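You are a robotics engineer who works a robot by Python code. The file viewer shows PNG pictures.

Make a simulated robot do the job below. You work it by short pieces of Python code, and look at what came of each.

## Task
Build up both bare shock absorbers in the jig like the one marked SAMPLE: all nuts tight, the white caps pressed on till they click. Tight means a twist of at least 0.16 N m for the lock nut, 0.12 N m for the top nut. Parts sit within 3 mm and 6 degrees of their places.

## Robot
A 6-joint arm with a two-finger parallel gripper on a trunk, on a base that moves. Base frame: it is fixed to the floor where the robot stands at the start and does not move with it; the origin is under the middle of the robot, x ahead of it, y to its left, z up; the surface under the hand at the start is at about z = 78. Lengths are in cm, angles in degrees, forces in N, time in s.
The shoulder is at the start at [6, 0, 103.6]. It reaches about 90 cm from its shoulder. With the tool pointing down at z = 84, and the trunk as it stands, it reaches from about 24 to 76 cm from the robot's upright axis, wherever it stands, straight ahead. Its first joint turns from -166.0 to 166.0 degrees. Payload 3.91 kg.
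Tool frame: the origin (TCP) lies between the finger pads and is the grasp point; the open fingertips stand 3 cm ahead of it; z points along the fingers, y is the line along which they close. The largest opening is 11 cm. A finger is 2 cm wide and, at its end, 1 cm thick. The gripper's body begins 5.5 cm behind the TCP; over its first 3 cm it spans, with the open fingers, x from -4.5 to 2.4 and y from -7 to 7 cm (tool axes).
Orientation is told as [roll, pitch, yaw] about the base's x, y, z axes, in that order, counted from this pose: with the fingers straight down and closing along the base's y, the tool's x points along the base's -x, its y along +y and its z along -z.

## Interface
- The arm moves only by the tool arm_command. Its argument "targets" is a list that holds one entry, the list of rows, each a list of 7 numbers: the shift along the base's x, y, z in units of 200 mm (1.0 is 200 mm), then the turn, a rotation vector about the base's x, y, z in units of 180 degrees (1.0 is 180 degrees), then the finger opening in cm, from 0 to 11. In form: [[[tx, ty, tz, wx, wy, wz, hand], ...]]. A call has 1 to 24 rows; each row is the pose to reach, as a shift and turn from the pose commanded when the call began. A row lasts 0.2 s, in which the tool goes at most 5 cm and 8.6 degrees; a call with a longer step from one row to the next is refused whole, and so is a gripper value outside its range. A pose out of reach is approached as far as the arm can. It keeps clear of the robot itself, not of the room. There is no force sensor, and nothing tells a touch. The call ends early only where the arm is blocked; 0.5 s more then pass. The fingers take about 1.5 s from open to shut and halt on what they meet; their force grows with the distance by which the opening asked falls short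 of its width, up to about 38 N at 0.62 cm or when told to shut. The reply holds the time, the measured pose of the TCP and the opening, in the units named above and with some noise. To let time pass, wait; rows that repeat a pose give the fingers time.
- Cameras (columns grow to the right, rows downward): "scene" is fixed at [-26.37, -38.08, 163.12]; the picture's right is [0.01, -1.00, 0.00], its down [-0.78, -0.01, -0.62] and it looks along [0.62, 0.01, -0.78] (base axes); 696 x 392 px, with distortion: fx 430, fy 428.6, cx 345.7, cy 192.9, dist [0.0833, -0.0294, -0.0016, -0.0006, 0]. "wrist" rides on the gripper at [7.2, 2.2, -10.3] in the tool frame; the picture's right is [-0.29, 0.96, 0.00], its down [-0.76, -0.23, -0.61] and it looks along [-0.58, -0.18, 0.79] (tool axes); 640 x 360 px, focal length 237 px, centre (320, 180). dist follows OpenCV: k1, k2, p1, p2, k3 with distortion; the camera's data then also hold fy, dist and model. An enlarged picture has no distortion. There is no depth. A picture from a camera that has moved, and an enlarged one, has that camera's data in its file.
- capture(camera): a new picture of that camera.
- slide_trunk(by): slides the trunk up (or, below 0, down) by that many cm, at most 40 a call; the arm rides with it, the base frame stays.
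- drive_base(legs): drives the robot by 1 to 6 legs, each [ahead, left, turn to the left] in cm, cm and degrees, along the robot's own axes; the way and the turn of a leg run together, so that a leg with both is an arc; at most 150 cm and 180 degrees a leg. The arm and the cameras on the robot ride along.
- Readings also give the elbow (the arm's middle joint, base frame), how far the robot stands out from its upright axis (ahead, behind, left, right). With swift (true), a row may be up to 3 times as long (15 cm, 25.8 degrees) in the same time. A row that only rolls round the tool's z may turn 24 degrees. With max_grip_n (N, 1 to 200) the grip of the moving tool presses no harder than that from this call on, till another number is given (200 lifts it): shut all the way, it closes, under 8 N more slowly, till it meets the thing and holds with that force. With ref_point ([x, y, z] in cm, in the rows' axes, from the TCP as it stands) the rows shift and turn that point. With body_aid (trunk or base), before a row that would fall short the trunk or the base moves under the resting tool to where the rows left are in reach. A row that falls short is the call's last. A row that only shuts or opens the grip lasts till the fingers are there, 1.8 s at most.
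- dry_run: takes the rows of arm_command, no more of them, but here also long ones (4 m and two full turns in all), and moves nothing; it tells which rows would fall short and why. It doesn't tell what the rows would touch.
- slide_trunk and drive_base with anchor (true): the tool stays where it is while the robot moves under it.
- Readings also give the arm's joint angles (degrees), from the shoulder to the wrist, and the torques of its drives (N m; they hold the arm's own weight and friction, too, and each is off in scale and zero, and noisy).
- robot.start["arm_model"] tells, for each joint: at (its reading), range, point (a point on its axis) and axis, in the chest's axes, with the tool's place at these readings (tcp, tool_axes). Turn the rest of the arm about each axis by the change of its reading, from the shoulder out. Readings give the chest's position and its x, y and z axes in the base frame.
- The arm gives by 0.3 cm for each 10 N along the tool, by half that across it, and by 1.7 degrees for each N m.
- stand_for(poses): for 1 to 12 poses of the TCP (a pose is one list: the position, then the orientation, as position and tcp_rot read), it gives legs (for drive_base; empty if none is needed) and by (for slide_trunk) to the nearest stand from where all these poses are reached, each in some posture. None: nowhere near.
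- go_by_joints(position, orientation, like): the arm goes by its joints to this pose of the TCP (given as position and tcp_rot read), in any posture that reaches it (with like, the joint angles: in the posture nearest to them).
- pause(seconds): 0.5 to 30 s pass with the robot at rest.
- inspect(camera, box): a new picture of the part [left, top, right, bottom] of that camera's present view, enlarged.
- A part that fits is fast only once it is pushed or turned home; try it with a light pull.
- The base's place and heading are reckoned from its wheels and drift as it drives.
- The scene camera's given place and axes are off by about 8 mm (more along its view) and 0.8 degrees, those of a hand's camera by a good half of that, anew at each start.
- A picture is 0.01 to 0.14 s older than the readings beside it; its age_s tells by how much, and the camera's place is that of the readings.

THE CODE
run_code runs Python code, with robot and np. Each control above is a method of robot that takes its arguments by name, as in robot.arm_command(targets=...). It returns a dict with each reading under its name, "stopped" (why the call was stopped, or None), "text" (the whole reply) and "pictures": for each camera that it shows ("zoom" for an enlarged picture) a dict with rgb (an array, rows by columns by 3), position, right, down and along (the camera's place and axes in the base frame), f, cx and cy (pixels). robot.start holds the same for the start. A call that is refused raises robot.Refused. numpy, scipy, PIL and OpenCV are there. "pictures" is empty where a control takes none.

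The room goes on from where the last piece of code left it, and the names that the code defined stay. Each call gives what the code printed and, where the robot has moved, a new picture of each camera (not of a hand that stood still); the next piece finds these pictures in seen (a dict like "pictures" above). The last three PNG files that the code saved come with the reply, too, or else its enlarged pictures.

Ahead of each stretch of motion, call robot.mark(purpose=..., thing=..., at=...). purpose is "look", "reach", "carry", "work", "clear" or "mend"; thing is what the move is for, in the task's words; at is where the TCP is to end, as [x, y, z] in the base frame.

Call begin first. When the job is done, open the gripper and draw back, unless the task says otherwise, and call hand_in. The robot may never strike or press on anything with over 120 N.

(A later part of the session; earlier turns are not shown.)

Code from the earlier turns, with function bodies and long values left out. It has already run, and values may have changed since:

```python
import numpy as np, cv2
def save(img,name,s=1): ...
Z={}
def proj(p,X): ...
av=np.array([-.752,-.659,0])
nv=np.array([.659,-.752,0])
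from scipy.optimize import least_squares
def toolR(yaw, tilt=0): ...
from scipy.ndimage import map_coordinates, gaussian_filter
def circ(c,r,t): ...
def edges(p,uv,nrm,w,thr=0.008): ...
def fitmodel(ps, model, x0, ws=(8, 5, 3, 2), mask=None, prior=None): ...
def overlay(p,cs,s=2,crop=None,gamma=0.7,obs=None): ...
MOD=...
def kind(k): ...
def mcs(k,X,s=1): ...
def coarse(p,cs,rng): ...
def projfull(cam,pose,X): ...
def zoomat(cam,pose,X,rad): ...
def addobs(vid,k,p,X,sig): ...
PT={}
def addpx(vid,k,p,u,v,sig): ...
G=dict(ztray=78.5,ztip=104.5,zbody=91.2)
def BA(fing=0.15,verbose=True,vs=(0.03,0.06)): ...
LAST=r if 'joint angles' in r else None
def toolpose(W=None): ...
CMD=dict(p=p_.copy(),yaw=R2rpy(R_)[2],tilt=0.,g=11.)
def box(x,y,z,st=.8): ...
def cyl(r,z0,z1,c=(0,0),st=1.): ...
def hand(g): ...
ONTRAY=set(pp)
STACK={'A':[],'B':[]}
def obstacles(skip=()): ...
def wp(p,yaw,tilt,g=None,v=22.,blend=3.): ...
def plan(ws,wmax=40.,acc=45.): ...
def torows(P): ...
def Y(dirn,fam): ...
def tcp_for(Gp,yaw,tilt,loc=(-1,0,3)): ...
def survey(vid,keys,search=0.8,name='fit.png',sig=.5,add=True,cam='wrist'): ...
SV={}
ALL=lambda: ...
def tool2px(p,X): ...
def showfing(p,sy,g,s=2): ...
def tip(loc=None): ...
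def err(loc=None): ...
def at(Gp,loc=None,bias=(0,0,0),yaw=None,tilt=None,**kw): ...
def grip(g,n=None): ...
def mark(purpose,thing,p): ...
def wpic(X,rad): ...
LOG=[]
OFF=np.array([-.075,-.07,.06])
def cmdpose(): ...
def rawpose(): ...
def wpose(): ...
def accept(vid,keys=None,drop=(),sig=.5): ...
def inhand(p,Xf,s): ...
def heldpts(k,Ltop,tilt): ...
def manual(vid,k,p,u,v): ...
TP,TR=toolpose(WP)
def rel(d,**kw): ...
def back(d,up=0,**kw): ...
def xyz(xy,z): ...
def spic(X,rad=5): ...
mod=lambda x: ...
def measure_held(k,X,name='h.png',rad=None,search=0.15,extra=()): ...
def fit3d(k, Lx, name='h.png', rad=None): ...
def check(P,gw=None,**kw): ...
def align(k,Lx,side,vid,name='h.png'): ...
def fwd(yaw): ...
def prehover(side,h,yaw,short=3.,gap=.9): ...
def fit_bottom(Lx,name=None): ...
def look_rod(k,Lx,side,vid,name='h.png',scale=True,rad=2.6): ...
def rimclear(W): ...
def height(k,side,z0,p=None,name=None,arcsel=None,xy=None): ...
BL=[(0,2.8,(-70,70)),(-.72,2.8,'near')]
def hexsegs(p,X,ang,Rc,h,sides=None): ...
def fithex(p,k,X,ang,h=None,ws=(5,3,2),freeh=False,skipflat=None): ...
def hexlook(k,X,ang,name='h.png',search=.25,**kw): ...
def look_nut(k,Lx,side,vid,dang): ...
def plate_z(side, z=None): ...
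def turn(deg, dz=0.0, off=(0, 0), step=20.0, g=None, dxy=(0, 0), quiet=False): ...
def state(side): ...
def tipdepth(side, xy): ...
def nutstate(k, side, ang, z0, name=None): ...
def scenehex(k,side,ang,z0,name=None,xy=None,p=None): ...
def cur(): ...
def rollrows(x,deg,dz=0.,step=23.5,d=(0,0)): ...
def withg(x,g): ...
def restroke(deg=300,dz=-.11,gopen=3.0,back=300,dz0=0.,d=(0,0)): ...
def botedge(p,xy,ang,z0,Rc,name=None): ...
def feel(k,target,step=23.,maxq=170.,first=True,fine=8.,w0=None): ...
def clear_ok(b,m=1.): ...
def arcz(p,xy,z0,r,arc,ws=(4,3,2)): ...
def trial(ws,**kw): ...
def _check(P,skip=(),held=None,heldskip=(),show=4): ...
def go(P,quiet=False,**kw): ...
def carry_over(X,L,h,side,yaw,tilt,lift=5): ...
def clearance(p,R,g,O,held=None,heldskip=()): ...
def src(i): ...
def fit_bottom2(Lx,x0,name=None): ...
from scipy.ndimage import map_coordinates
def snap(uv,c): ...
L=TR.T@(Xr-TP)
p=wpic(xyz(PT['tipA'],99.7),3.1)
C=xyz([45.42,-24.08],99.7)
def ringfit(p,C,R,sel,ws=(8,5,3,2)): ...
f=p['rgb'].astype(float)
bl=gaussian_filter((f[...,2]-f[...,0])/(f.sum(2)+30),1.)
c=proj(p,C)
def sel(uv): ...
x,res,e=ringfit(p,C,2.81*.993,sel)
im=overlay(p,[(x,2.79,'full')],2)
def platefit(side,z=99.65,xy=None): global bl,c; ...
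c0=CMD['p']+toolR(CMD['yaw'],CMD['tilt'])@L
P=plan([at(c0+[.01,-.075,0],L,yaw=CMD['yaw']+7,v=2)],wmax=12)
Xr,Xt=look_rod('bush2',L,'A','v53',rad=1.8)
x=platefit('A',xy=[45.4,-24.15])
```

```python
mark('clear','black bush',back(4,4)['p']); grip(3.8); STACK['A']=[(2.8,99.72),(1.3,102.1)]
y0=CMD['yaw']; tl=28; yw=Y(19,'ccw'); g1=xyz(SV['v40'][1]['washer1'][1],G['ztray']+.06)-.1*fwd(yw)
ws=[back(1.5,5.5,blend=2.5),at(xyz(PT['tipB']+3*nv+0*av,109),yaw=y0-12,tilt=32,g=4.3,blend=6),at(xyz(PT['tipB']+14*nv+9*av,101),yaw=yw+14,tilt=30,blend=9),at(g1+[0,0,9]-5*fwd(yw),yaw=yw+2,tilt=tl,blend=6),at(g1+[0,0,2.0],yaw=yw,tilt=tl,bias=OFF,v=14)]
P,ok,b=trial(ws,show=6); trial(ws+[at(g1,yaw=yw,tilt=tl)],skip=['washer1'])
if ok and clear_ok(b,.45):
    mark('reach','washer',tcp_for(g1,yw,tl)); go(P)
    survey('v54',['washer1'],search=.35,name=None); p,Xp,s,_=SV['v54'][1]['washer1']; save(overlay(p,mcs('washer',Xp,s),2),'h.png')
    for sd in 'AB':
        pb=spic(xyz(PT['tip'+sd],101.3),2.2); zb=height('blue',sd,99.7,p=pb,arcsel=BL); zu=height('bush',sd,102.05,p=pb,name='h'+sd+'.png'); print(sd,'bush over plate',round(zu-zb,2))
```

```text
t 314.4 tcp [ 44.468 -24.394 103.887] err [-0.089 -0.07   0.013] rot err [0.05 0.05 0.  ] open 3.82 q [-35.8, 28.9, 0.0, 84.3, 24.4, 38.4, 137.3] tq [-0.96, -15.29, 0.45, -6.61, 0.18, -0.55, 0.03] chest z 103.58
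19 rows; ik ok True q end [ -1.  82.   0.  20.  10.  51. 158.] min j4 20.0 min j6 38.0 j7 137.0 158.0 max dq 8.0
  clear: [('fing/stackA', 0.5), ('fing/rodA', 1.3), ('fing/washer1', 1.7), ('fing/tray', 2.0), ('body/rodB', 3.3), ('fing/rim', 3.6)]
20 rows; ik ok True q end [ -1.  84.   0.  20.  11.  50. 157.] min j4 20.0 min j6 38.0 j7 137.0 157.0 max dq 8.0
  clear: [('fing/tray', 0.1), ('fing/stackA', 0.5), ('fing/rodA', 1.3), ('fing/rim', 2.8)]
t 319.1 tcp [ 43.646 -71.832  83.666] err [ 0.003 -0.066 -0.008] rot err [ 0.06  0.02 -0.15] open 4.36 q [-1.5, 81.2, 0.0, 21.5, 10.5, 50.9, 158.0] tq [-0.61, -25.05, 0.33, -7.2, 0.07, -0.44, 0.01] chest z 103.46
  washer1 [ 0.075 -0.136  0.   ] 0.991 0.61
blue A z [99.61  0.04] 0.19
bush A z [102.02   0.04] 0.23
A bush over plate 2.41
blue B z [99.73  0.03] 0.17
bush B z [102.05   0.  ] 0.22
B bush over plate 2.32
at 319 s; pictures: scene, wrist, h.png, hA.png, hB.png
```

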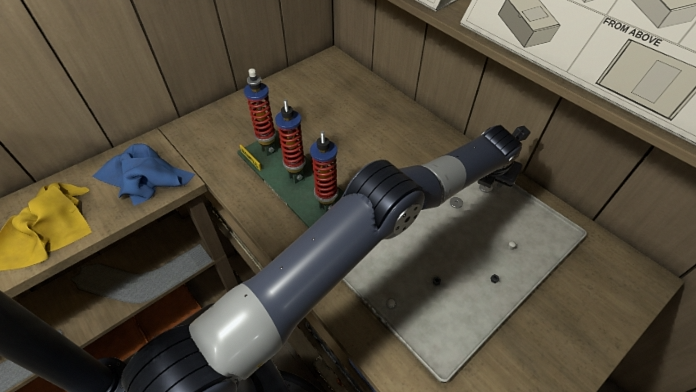

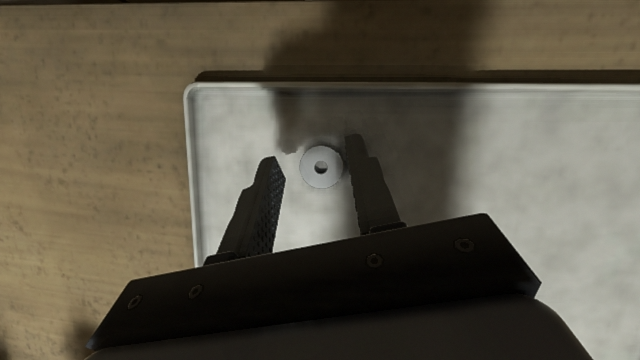

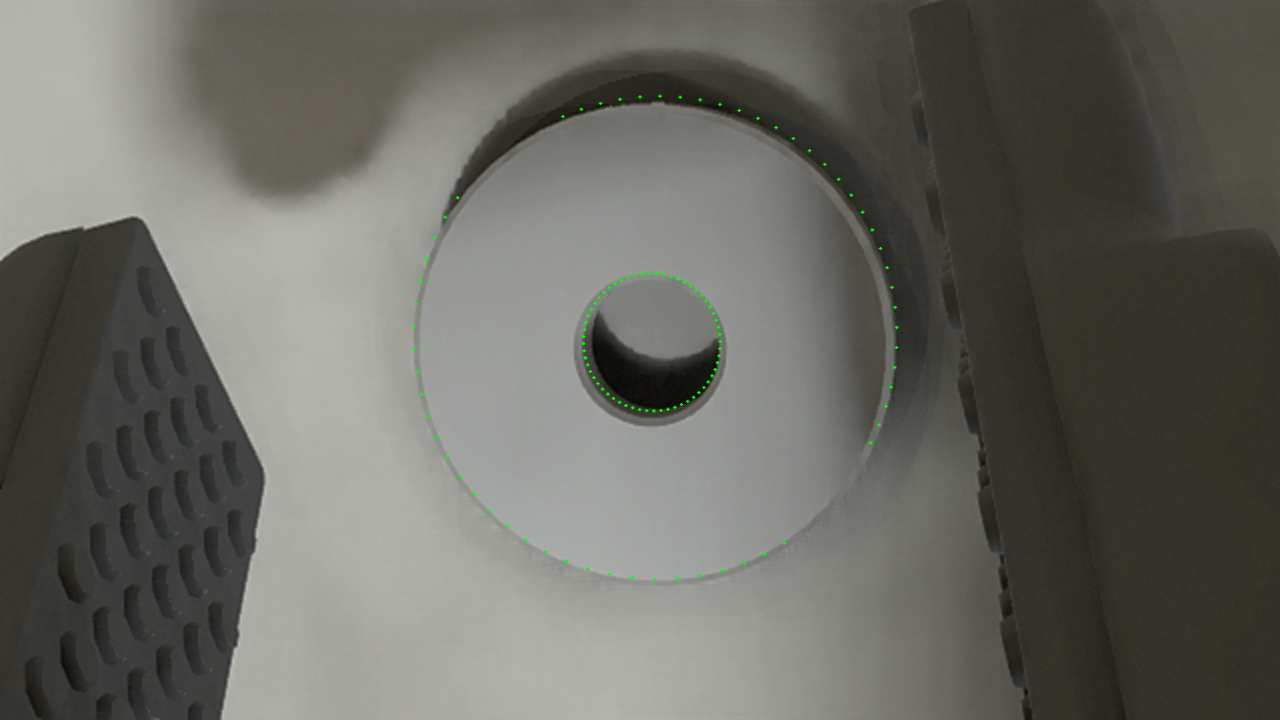

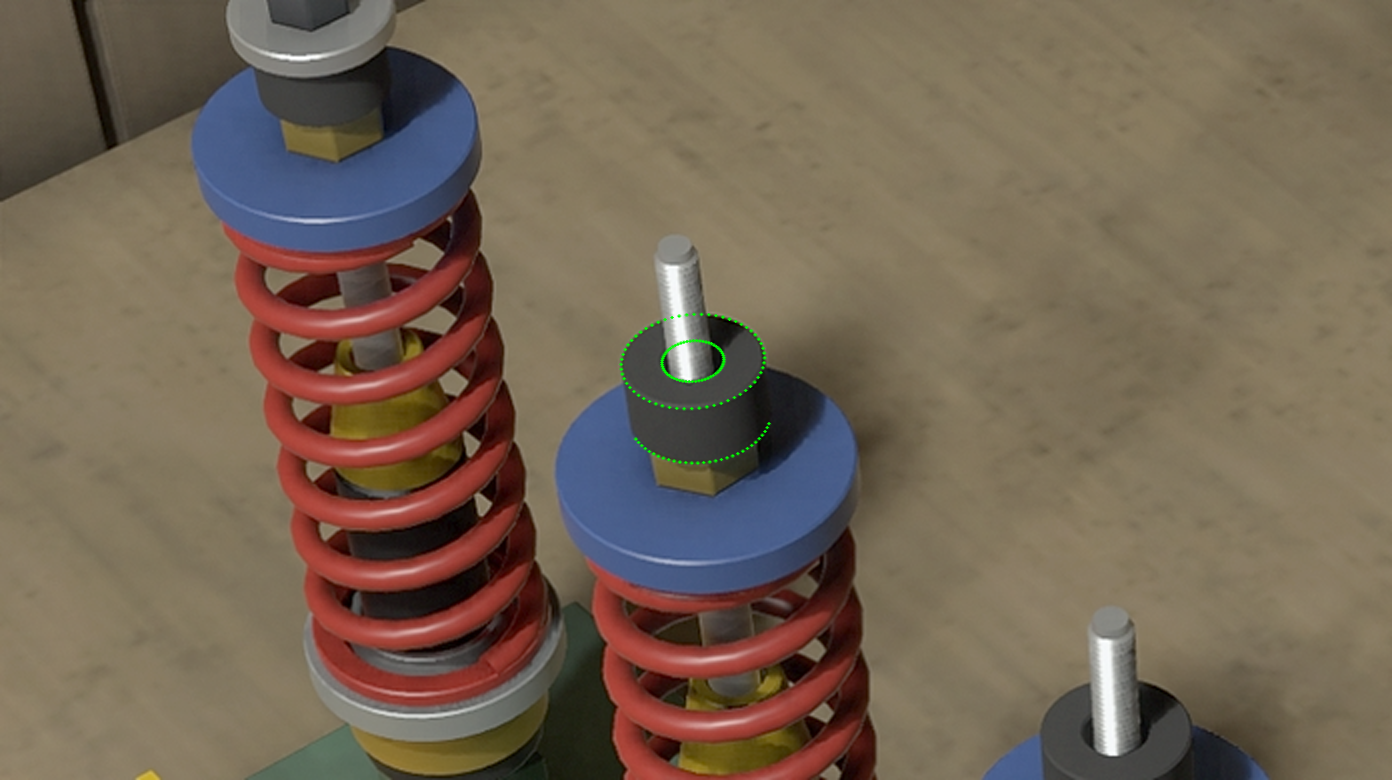

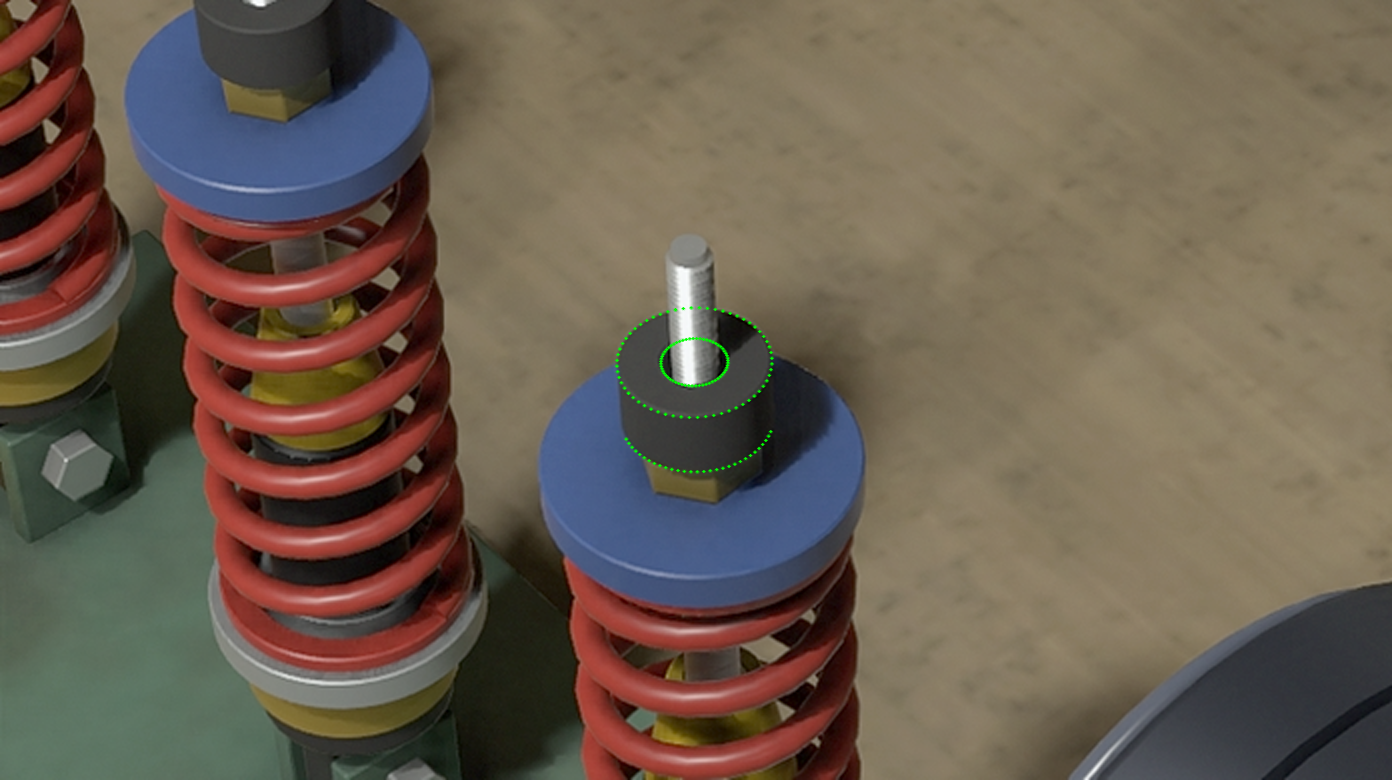

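```python
p=SV['v54'][1]['washer1'][0]; X0=Xp+[-.04,.03,0]
x,res,_=fitmodel(p,lambda x:[((x[0],x[1],X0[2]),x[2],'full'),((x[0],x[1],X0[2]-.05),x[3],'far'),((x[0],x[1],X0[2]-x[4]),x[3],'near')],[X0[0],X0[1],.505,1.59,.33],ws=(3,2,1.5)); print(x,res)
save(overlay(p,[((x[0],x[1],X0[2]),x[2],'full'),((x[0],x[1],X0[2]-.05),x[3],'far'),((x[0],x[1],X0[2]-x[4]),x[3],'near')],2),'h.png')
print(X0[2],G['ztray'],p['position'])
```

```text
[ 44.14  -72.118   0.508   1.6     0.083] 0.16002846692933323
78.93097276924131 78.55651075863616 [ 44.095 -75.208  95.896]
at 319 s; pictures: h.png
```

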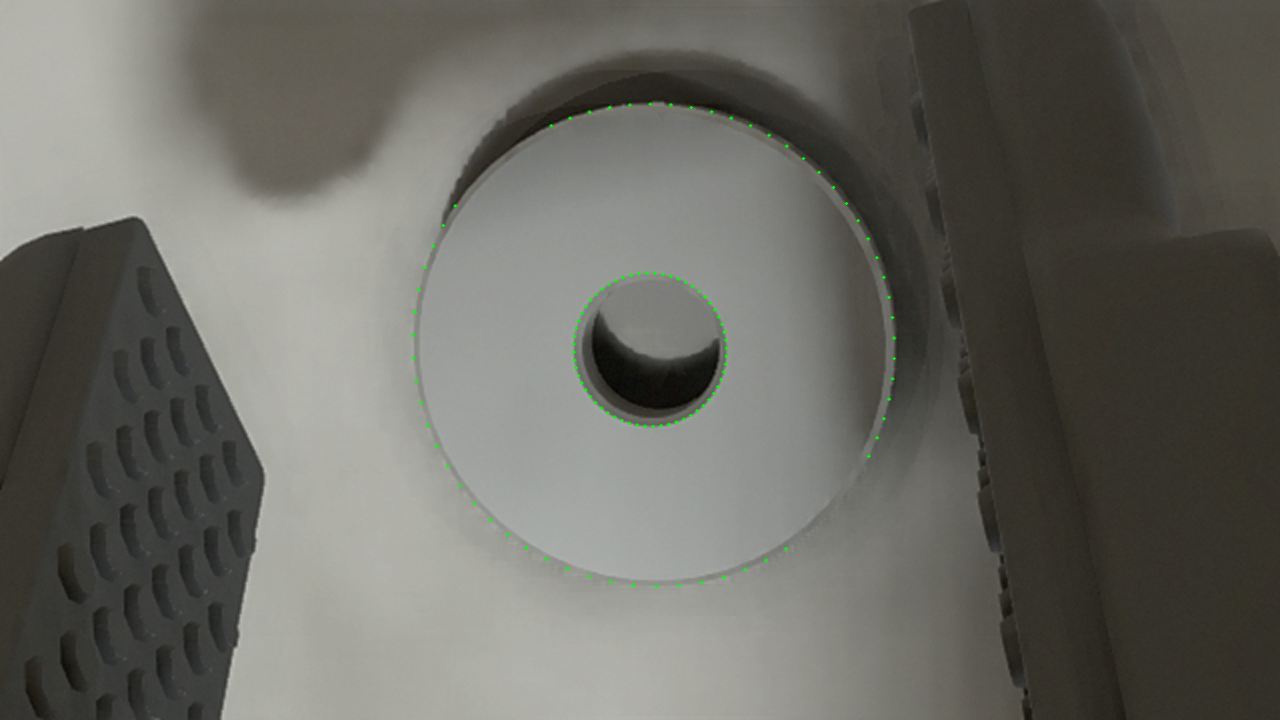

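```python
MOD['washer']=[(0,.511,'full'),(-.06,1.607,'full')]
Xp=xyz(x[:2],G['ztray']+.39); g1=xyz(Xp,G['ztray']+.04)-.08*fwd(yw)
go(plan([at(g1+[0,0,.5],bias=(err()+OFF)/2,v=6,blend=.1),at(g1,bias=(err()+OFF)/2,v=2.5)])); print('corner',tip()-g1)
L,X,s,p=measure_held('washer1',Xp,search=.2,name='h0.png'); print('part-corner',X-tip(),(X-tip())@fwd(yw))
ps=spic(Xp,2); save(overlay(ps,[],2),'h2.png')
```

```text
t 320.2 tcp [ 43.628 -71.782  81.76 ] err [-0.026 -0.036  0.071] rot err [0.05 0.02 0.01] open 4.36 q [-1.6, 82.9, 0.0, 21.2, 10.7, 49.4, 157.7] tq [-0.11, -24.84, 0.39, -7.1, 0.16, -0.42, -0.05] chest z 103.46
corner [0.011 0.034 0.045]
washer1 held: in tool [-0.791  0.075  2.766] world [ 44.107 -72.147  78.947] scale 0.994 res 0.14
part-corner [ 0.026 -0.103  0.305] 0.07439443658444699
at 320 s; pictures: scene, wrist, h0.png, h2.png
```

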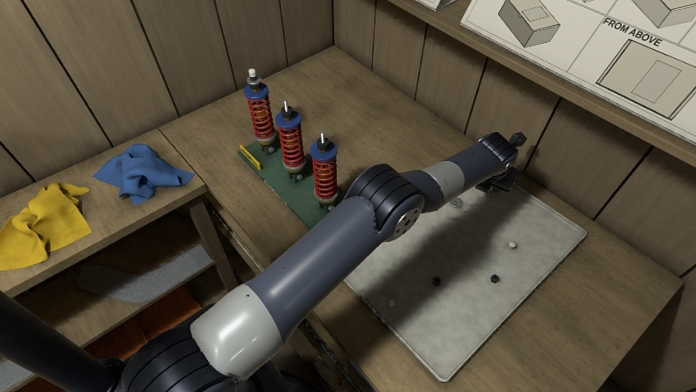

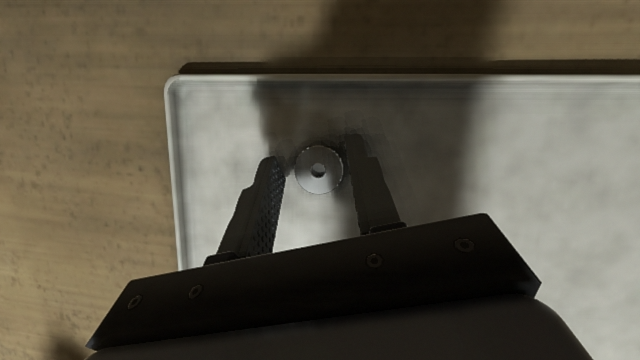

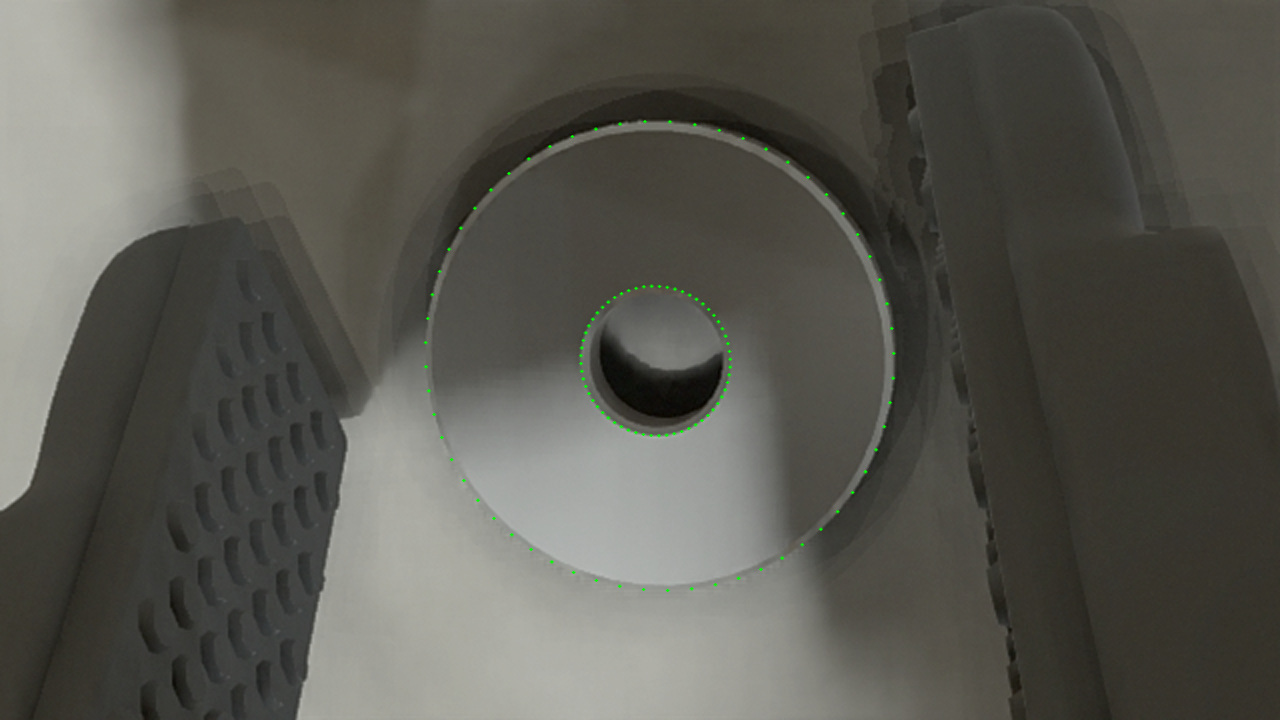

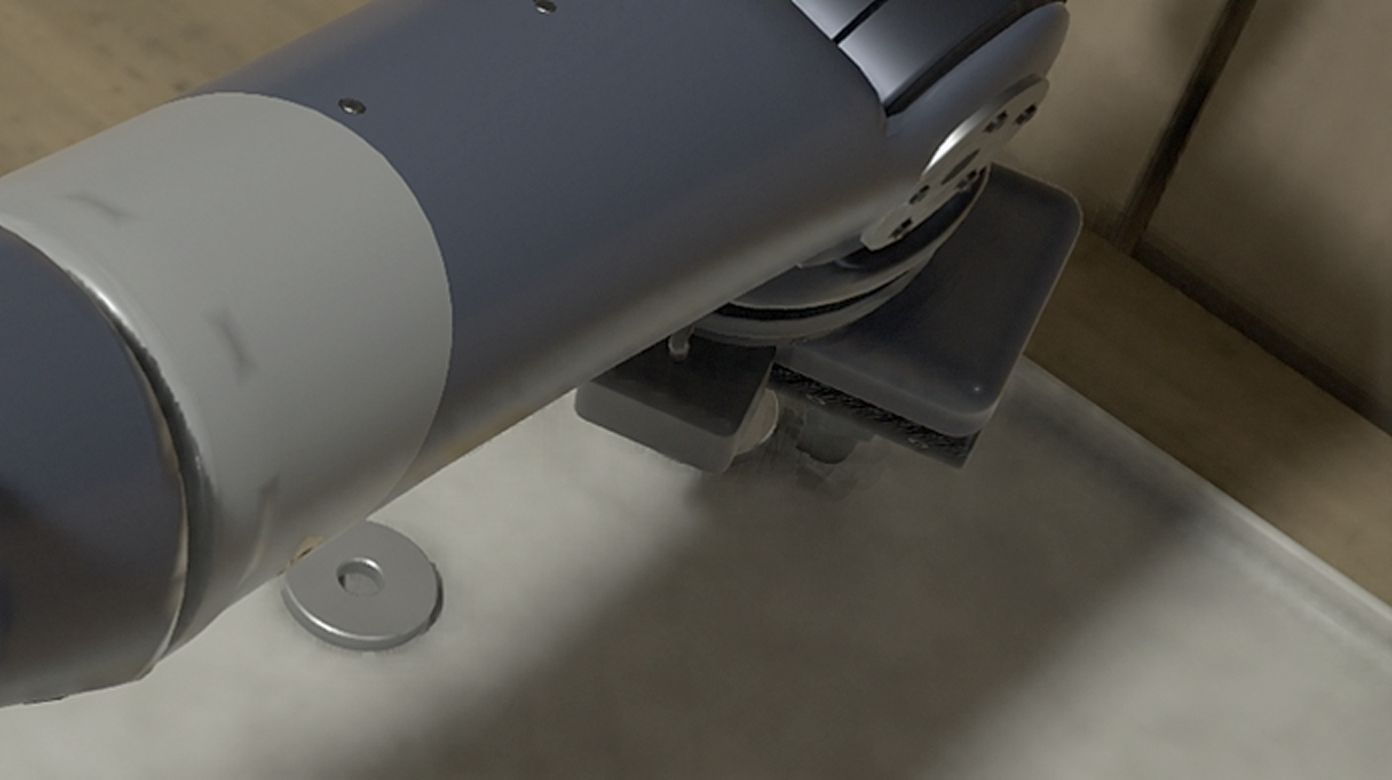

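```python
x=cur(); x[2]-=.07
go(np.array([withg(x,3.9),withg(x,0)]),max_grip_n=15)
L,X,s,p=measure_held('washer1',X,search=.3,name='h0.png'); print('part-corner',X-tip(),(X-tip())@fwd(yw))
yAc=Y(56,'ccw')
ph=prehover('A',.39,yAc,short=2.3,gap=.7)
ws=[at(X+[0,0,2],L,v=6,blend=.5),at(X+[0,0,11]-5*fwd(yw),L,yaw=yw+3,v=18,blend=5),at(xyz(PT['tipB']+12*nv+7*av,106),L,yaw=yAc-18,v=22,blend=8),at(ph+[0,0,2.6]+8*av+1*nv,L,yaw=yAc-5,v=22,blend=5),at(ph,L,yaw=yAc,bias=OFF,v=14)]
P=plan(ws,acc=35); ok,b=check(P,gw=3.1,skip=['washer1'],held=heldpts('washer1',L,tl),show=7)
```

```text
t 321.7 tcp [ 43.571 -71.84   81.538] err [-0.083 -0.095 -0.081] rot err [ 0.08  0.15 -0.09] open 3.11 q [-1.5, 83.2, 0.0, 20.6, 10.5, 49.8, 157.8] tq [-0.9, -25.77, 0.37, -6.63, 0.09, -0.5, 0.02] chest z 103.46
washer1 held: in tool [-0.702  0.028  2.56 ] world [ 44.052 -72.155  78.947] scale 0.987 res 0.13
part-corner [ 0.036 -0.053  0.528] 0.057858394344053786
20 rows; ik ok True q end [-38.  24.   0.  81.  11.  49. 156.] min j4 21.0 min j6 48.0 j7 148.0 158.0 max dq 7.0
  clear: [('held/rodA', 0.6), ('fing/tray', 0.6), ('held/tray', 0.7), ('fing/rodA', 1.7), ('wrist/shelf', 2.0), ('cam/shelf', 2.0), ('held/rodB', 2.8)]
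at 322 s; pictures: scene, wrist, h0.png
```

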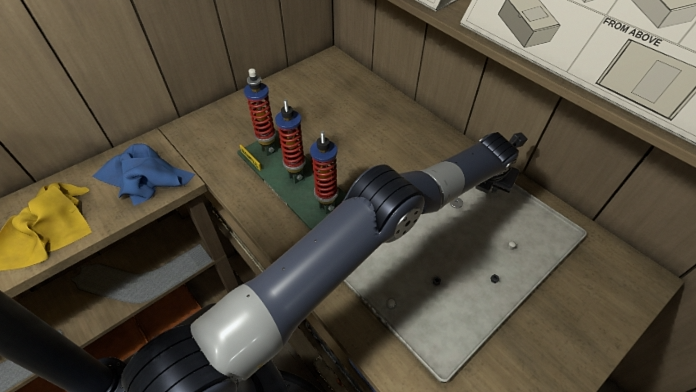

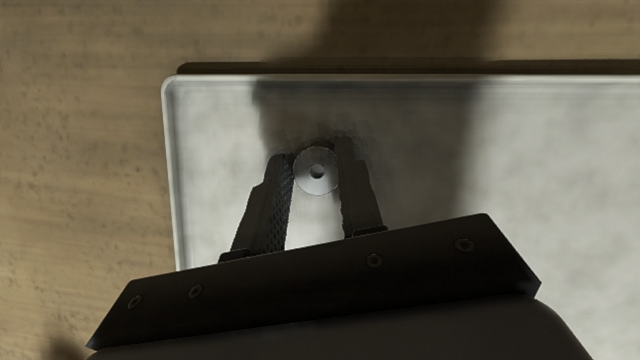

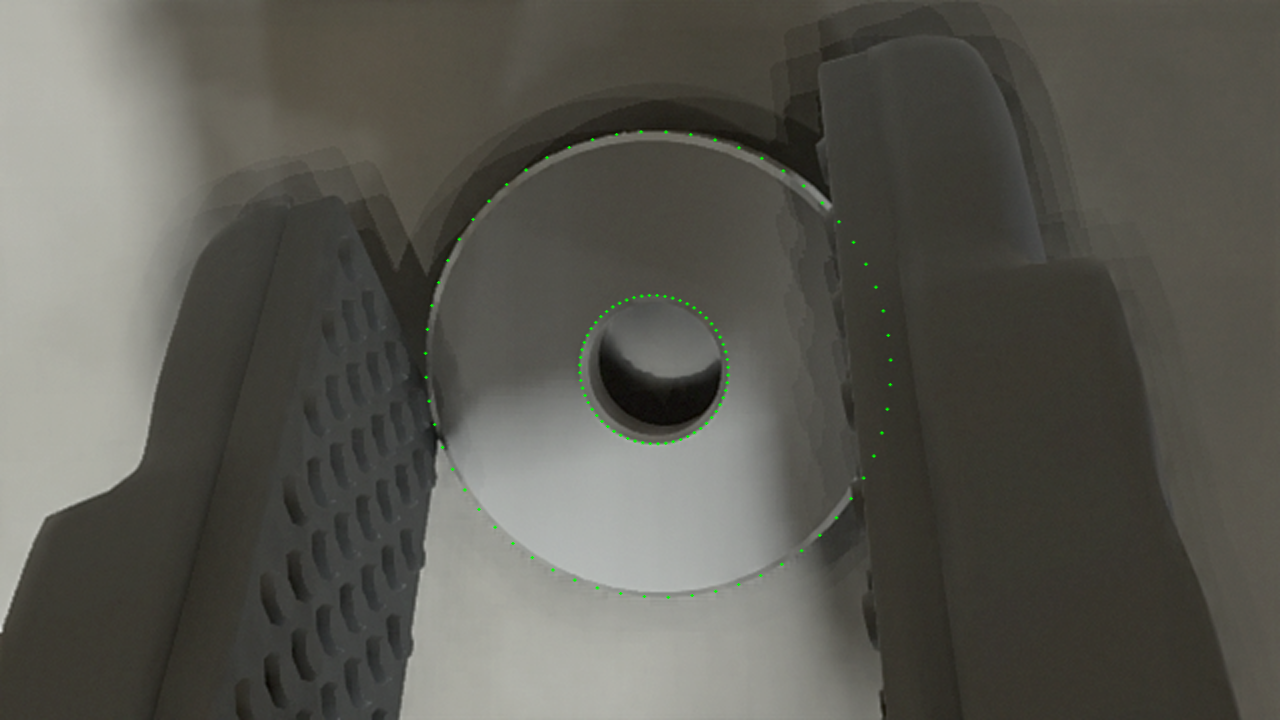

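```python
Xc=p['position']+(X-p['position'])/(s/.994); L=TR.T@(Xc-TP); print(L)
X=CMD['p']+OFF+toolR(CMD['yaw'],CMD['tilt'])@L
ph=prehover('A',.39,yAc,short=2.3,gap=.8)
ws=[at(X+[0,0,2],L,bias=OFF,v=6,blend=.5),at(X+[0,0,11]-6*fwd(yw),L,yaw=yw+3,v=18,blend=5),at(xyz(PT['tipB']+11*nv+7*av,106),L,yaw=yAc-18,v=22,blend=8),at(ph+[0,0,2.6]+8*av+1*nv,L,yaw=yAc-5,v=22,blend=5),at(ph,L,yaw=yAc,bias=OFF,v=14)]
P=plan(ws,acc=35); ok,b=check(P,gw=3.1,skip=['washer1'],held=heldpts('washer1',L,tl),show=7)
if ok and clear_ok(b,.6):
    mark('carry','washer',at(xyz(PT['tipA'],102.45),L,yaw=yAc)['p']); go(P); ONTRAY.discard('washer1')
    Xr,Xt=look_rod('washer1',L,'A','v55',rad=2.2)
    ps=spic(xyz(PT['tipA'],105),2); save(overlay(ps,[],2),'h2.png')
```

```text
[-0.759  0.01   2.645]
20 rows; ik ok True q end [-38.  24.   0.  80.  11.  49. 156.] min j4 21.0 min j6 47.0 j7 148.0 158.0 max dq 8.0
  clear: [('fing/tray', 0.6), ('held/tray', 0.6), ('held/rodA', 0.6), ('fing/rodA', 1.8), ('wrist/shelf', 2.6), ('cam/shelf', 2.6), ('held/rodB', 2.9)]
t 326.8 tcp [ 42.595 -24.249 108.505] err [-0.023  0.028  0.04 ] rot err [-0.02  0.1  -0.06] open 3.11 q [-38.0, 24.3, 0.0, 80.3, 10.9, 49.2, 156.9] tq [0.07, -13.83, 0.37, -7.33, 0.19, -0.42, -0.07] chest z 103.6
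  tipA [ 0.048 -0.002  0.   ] 0.987 0.18
held shift [0.014 0.008 0.   ] scale 0.981 0.57 tip [ 45.443 -24.023 104.643] tip-held [ 2.27   0.163 -1.169] by scale [ 2.274  0.189 -1.329]
at 327 s; pictures: scene, wrist, h.png, h2.png
```

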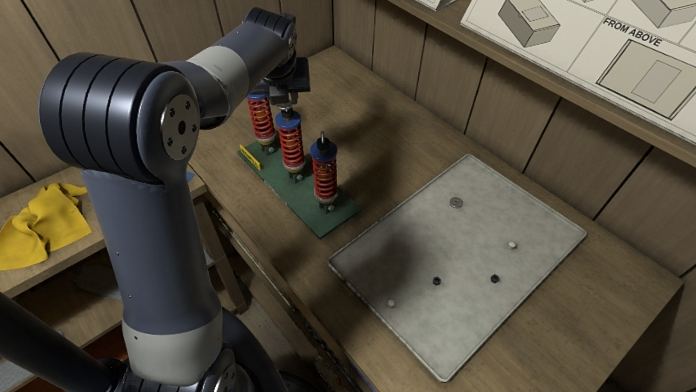

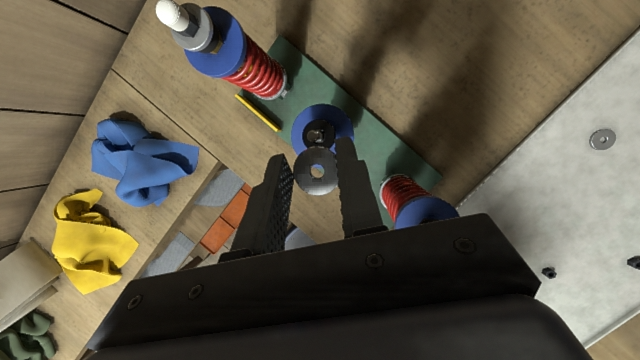

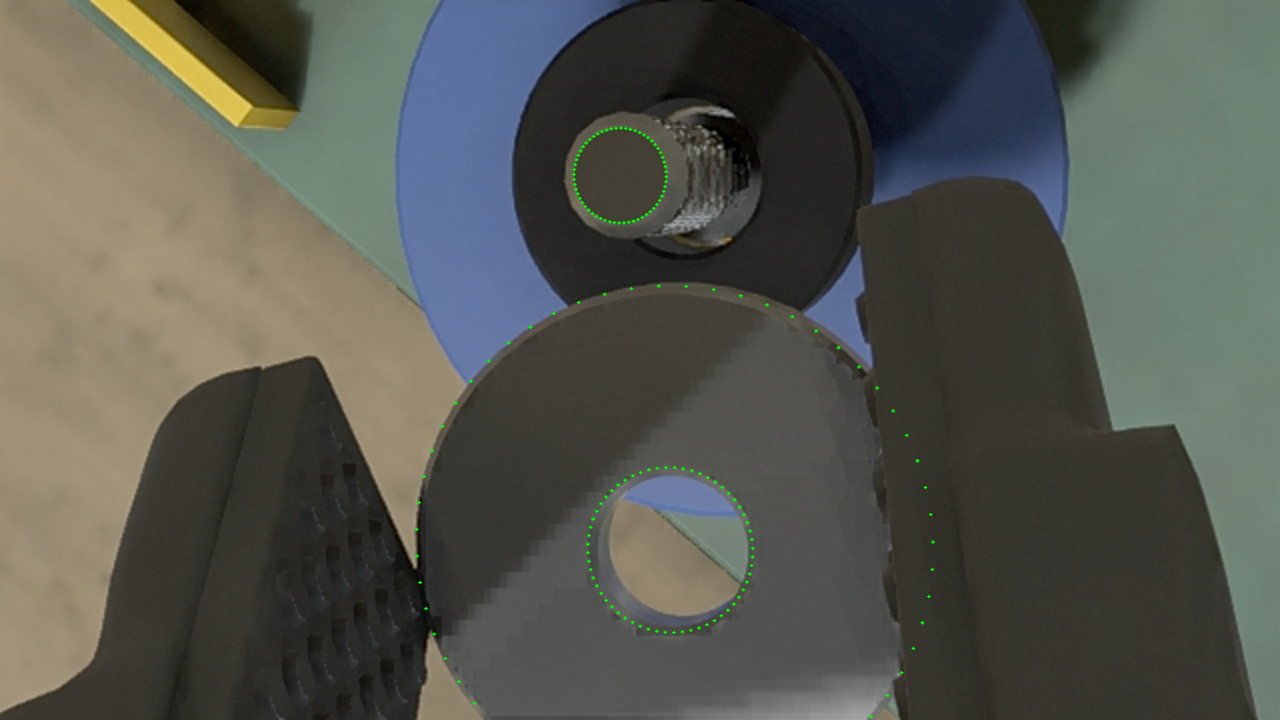

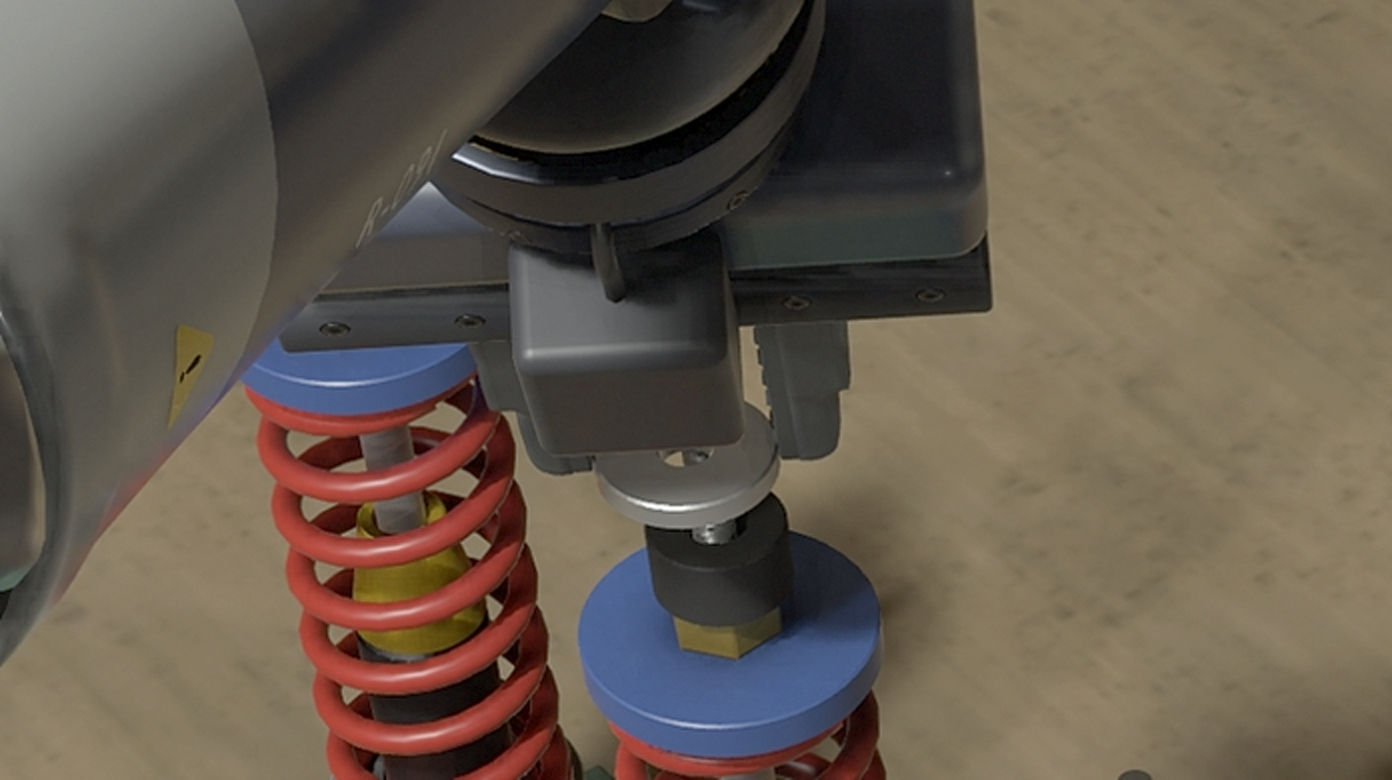

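```python
d=np.array([2.28,.17])
go(plan([rel([*d,-.25],v=7,blend=.25),rel([*d,-.6],v=2)]))
Xr,Xt=look_rod('washer1',L,'A','v56',rad=1.0); print(Xr)
```

```text
t 327.9 tcp [ 44.894 -24.2   107.932] err [-0.003 -0.092  0.067] rot err [-0.07  0.11 -0.06] open 3.11 q [-38.7, 28.0, 0.0, 76.0, 10.4, 49.8, 157.9] tq [-0.21, -15.08, 0.36, -6.8, 0.22, -0.58, -0.06] chest z 103.6
  tipA [-0.013 -0.085  0.   ] 0.976 0.2
held shift [0.    0.001 0.   ] scale 0.99 0.21 tip [ 45.382 -24.106 104.643] tip-held [-0.075  0.039 -0.595] by scale [-0.117  0.092 -0.929]
[ 45.458 -24.145 105.239]
at 328 s; pictures: scene, wrist, h.png
```

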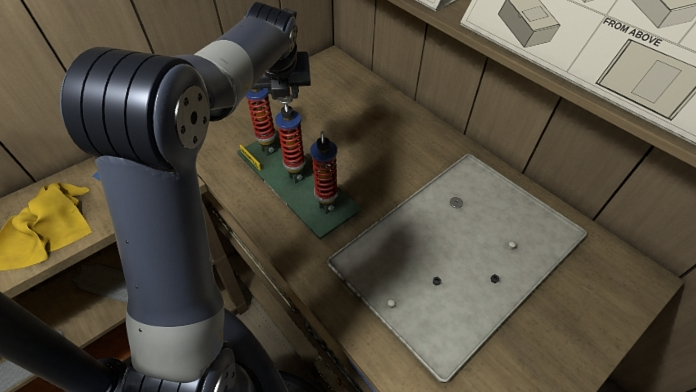

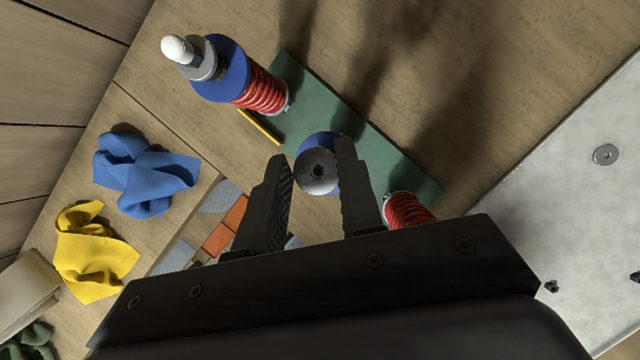

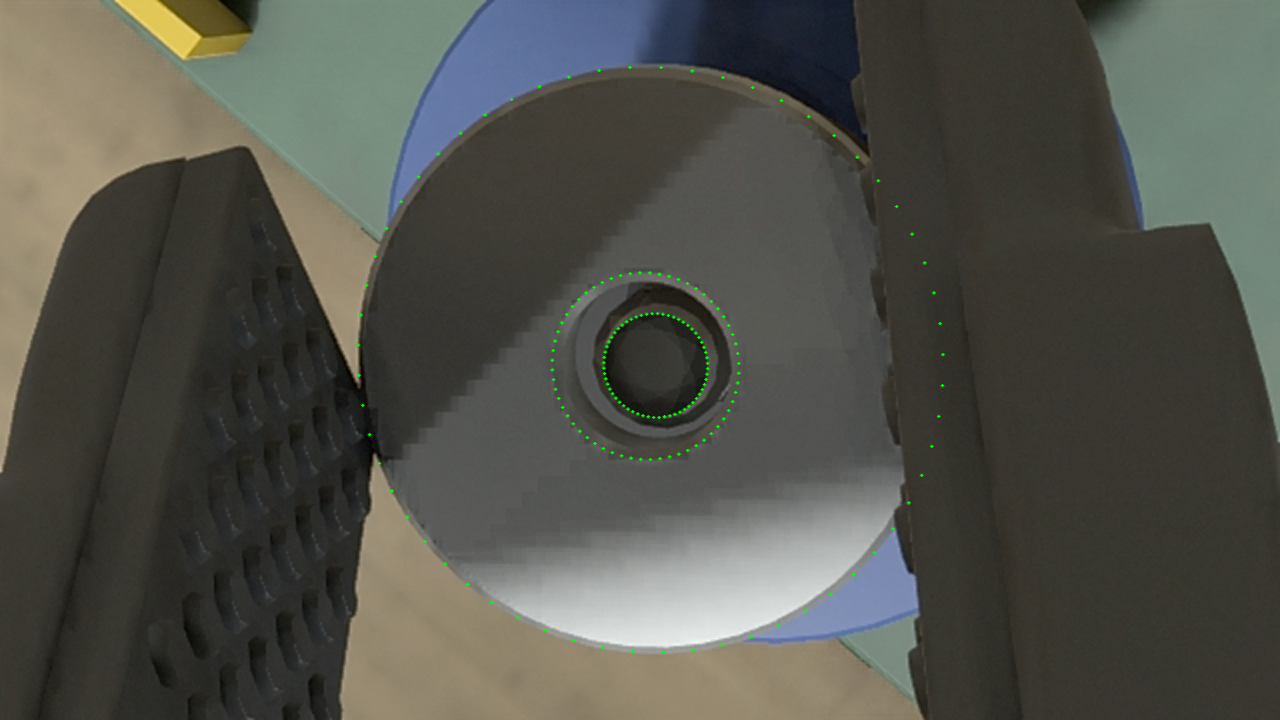

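```python
d=np.array([-.07,.04]); z0=Xr[2]
go(plan([rel([*d,-.15],v=1.5,blend=.05),rel([*d,-1.1],v=1.6)]))
Xr,Xt=look_rod('washer1',L,'A','v57',rad=1.2); e=LOG[-1][4][2]-OFF[2]; print('z lag',e)
if e<.2 and np.hypot(*(Xr-tip(L))[:2])<.06 and LAST['joint torques'][1]<-13.8:
    dz=102.47-(z0-1.1)
    go(plan([rel([0,0,dz+.4],v=4,blend=.2),rel([0,0,dz],v=2)]))
    Xr,Xt=look_rod('washer1',L,'A','v58',rad=2); print(Xr,LOG[-1][4])
ps=spic(xyz(PT['tipA'],103),2); save(overlay(ps,[],2),'h2.png')
```

```text
t 329.0 tcp [ 44.766 -24.112 106.822] err [-0.061 -0.045  0.057] rot err [-0.01  0.07 -0.06] open 3.11 q [-38.7, 28.3, 0.0, 77.5, 10.7, 47.9, 157.4] tq [-0.51, -14.8, 0.38, -6.91, 0.04, -0.32, 0.02] chest z 103.6
  tipA [ 0.021 -0.011  0.   ] 0.986 0.4
held shift [0. 0. 0.] scale 0.991 0.24 tip [ 45.416 -24.033 104.643] tip-held [0.084 0.023 0.514] by scale [0.065 0.05  0.355]
z lag -0.005951480908547635
t 330.0 tcp [ 44.807 -24.126 105.19 ] err [-0.02  -0.058  0.094] rot err [-0.04  0.09 -0.07] open 3.1 q [-38.8, 29.3, 0.0, 78.9, 11.1, 45.4, 157.0] tq [-1.07, -13.34, 0.42, -5.28, 0.28, -0.29, -0.07] chest z 103.61
  tipA [ 0.019 -0.111  0.   ] 0.977 0.23
held shift [-0.007  0.007  0.   ] scale 0.993 0.18 tip [ 45.414 -24.133 104.643] tip-held [ 0.05  -0.069  2.146] by scale [ 0.013 -0.02   1.886]
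[ 45.365 -24.065 102.497] [ 0.025 -0.049  0.121]
at 330 s; pictures: scene, wrist, h.png, h2.png
```

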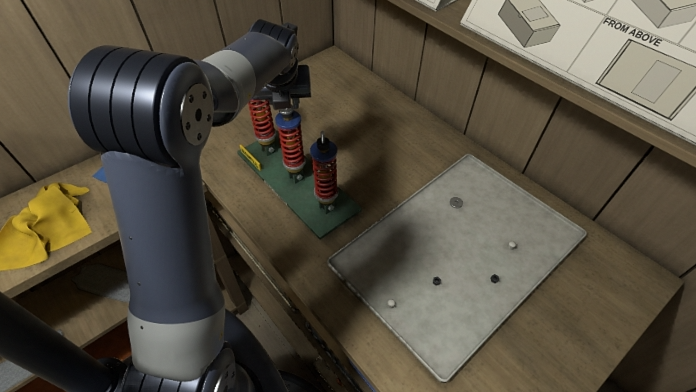

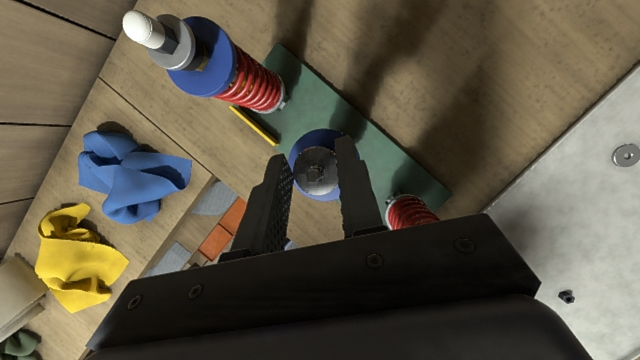

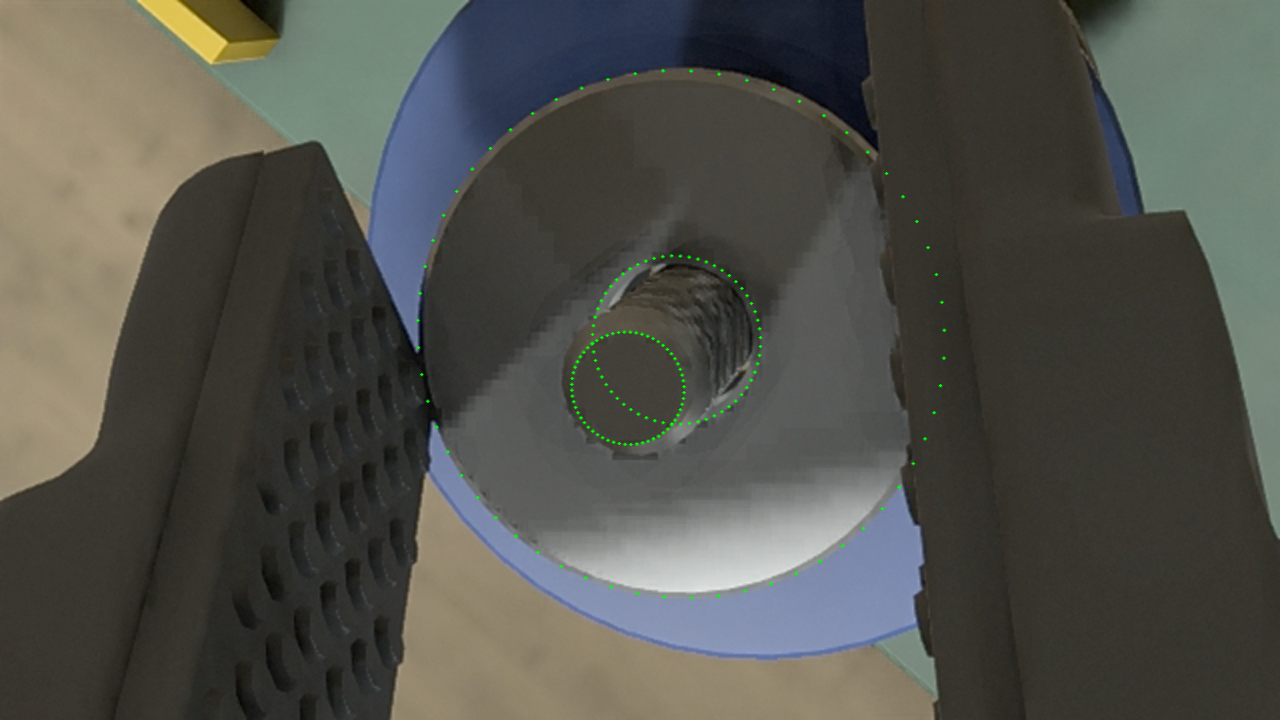

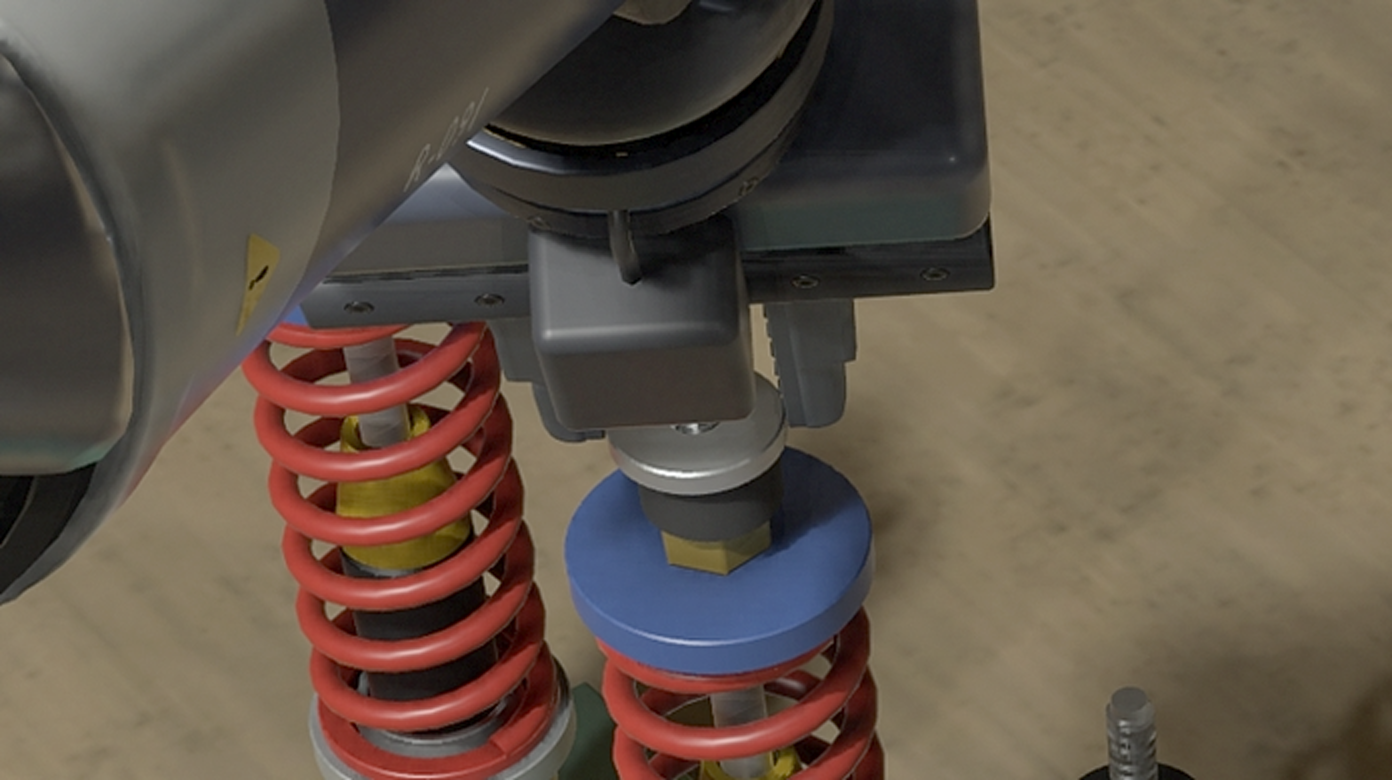

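```python
mark('clear','washer',back(2,4)['p']); grip(4.3); STACK['A']=[(2.8,99.72),(1.6,102.5)]
y0=CMD['yaw']; tl=28; yw=Y(24,'ccw'); g1=xyz(PT['washer2']+[.05,-.1,0],G['ztray']+.06)-.1*fwd(yw)
ws=[back(1.0,4.5,blend=2.2),at(xyz(PT['tipB']+3*nv+0*av,108.5),yaw=y0-10,blend=6),at(xyz(PT['tipB']+13*nv+10*av,101),yaw=yw+12,blend=9),at(g1+[0,0,9]-3*fwd(yw),yaw=yw+2,tilt=tl,blend=6),at(g1+[0,0,2.0],yaw=yw,tilt=tl,bias=OFF,v=14)]
P,ok,b=trial(ws,show=6); trial(ws+[at(g1,yaw=yw,tilt=tl)],skip=['washer2'])
if ok and clear_ok(b,.45):
    mark('reach','washer',tcp_for(g1,yw,tl)); go(P)
    survey('v59',['washer2'],search=.35,name=None); p,Xp,s,_=SV['v59'][1]['washer2']; save(overlay(p,mcs('washer',Xp,s),2),'h.png')
    Z['AB2']=spic(xyz(PT['tipA'],102),2.2); save(overlay(Z['AB2'],[],2),'h2.png')
```

```text
t 330.6 tcp [ 44.881 -23.99  104.892] err [ 0.054  0.077 -0.205] rot err [-0.06  0.27 -0.2 ] open 4.34 q [-38.9, 29.4, 0.0, 79.1, 11.1, 45.2, 157.0] tq [-0.47, -15.04, 0.3, -6.77, 0.13, -0.43, -0.03] chest z 103.59
17 rows; ik ok True q end [ -2.  65.   0.  57.  18.  34. 145.] min j4 57.0 min j6 34.0 j7 142.0 157.0 max dq 5.0
  clear: [('fing/stackA', 0.6), ('fing/rodA', 1.6), ('fing/washer2', 1.7), ('fing/tray', 2.0), ('fing/rodB', 3.6), ('body/rodB', 4.8)]
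18 rows; ik ok True q end [ -2.  67.   0.  56.  19.  32. 144.] min j4 56.0 min j6 32.0 j7 142.0 157.0 max dq 5.0
  clear: [('fing/tray', 0.1), ('fing/stackA', 0.6), ('fing/rodA', 1.6), ('fing/rodB', 3.5)]
t 335.1 tcp [ 38.481 -63.795  83.672] err [-0.106 -0.03  -0.003] rot err [-0.05 -0.09  0.06] open 4.34 q [-2.2, 64.3, 0.0, 57.5, 18.8, 33.1, 144.5] tq [-0.78, -22.66, 0.37, -5.63, 0.17, -0.48, 0.01] chest z 103.52
  washer2 [ 0.11  -0.051  0.   ] 0.994 0.2
at 335 s; pictures: scene, wrist, h.png, h2.png
```

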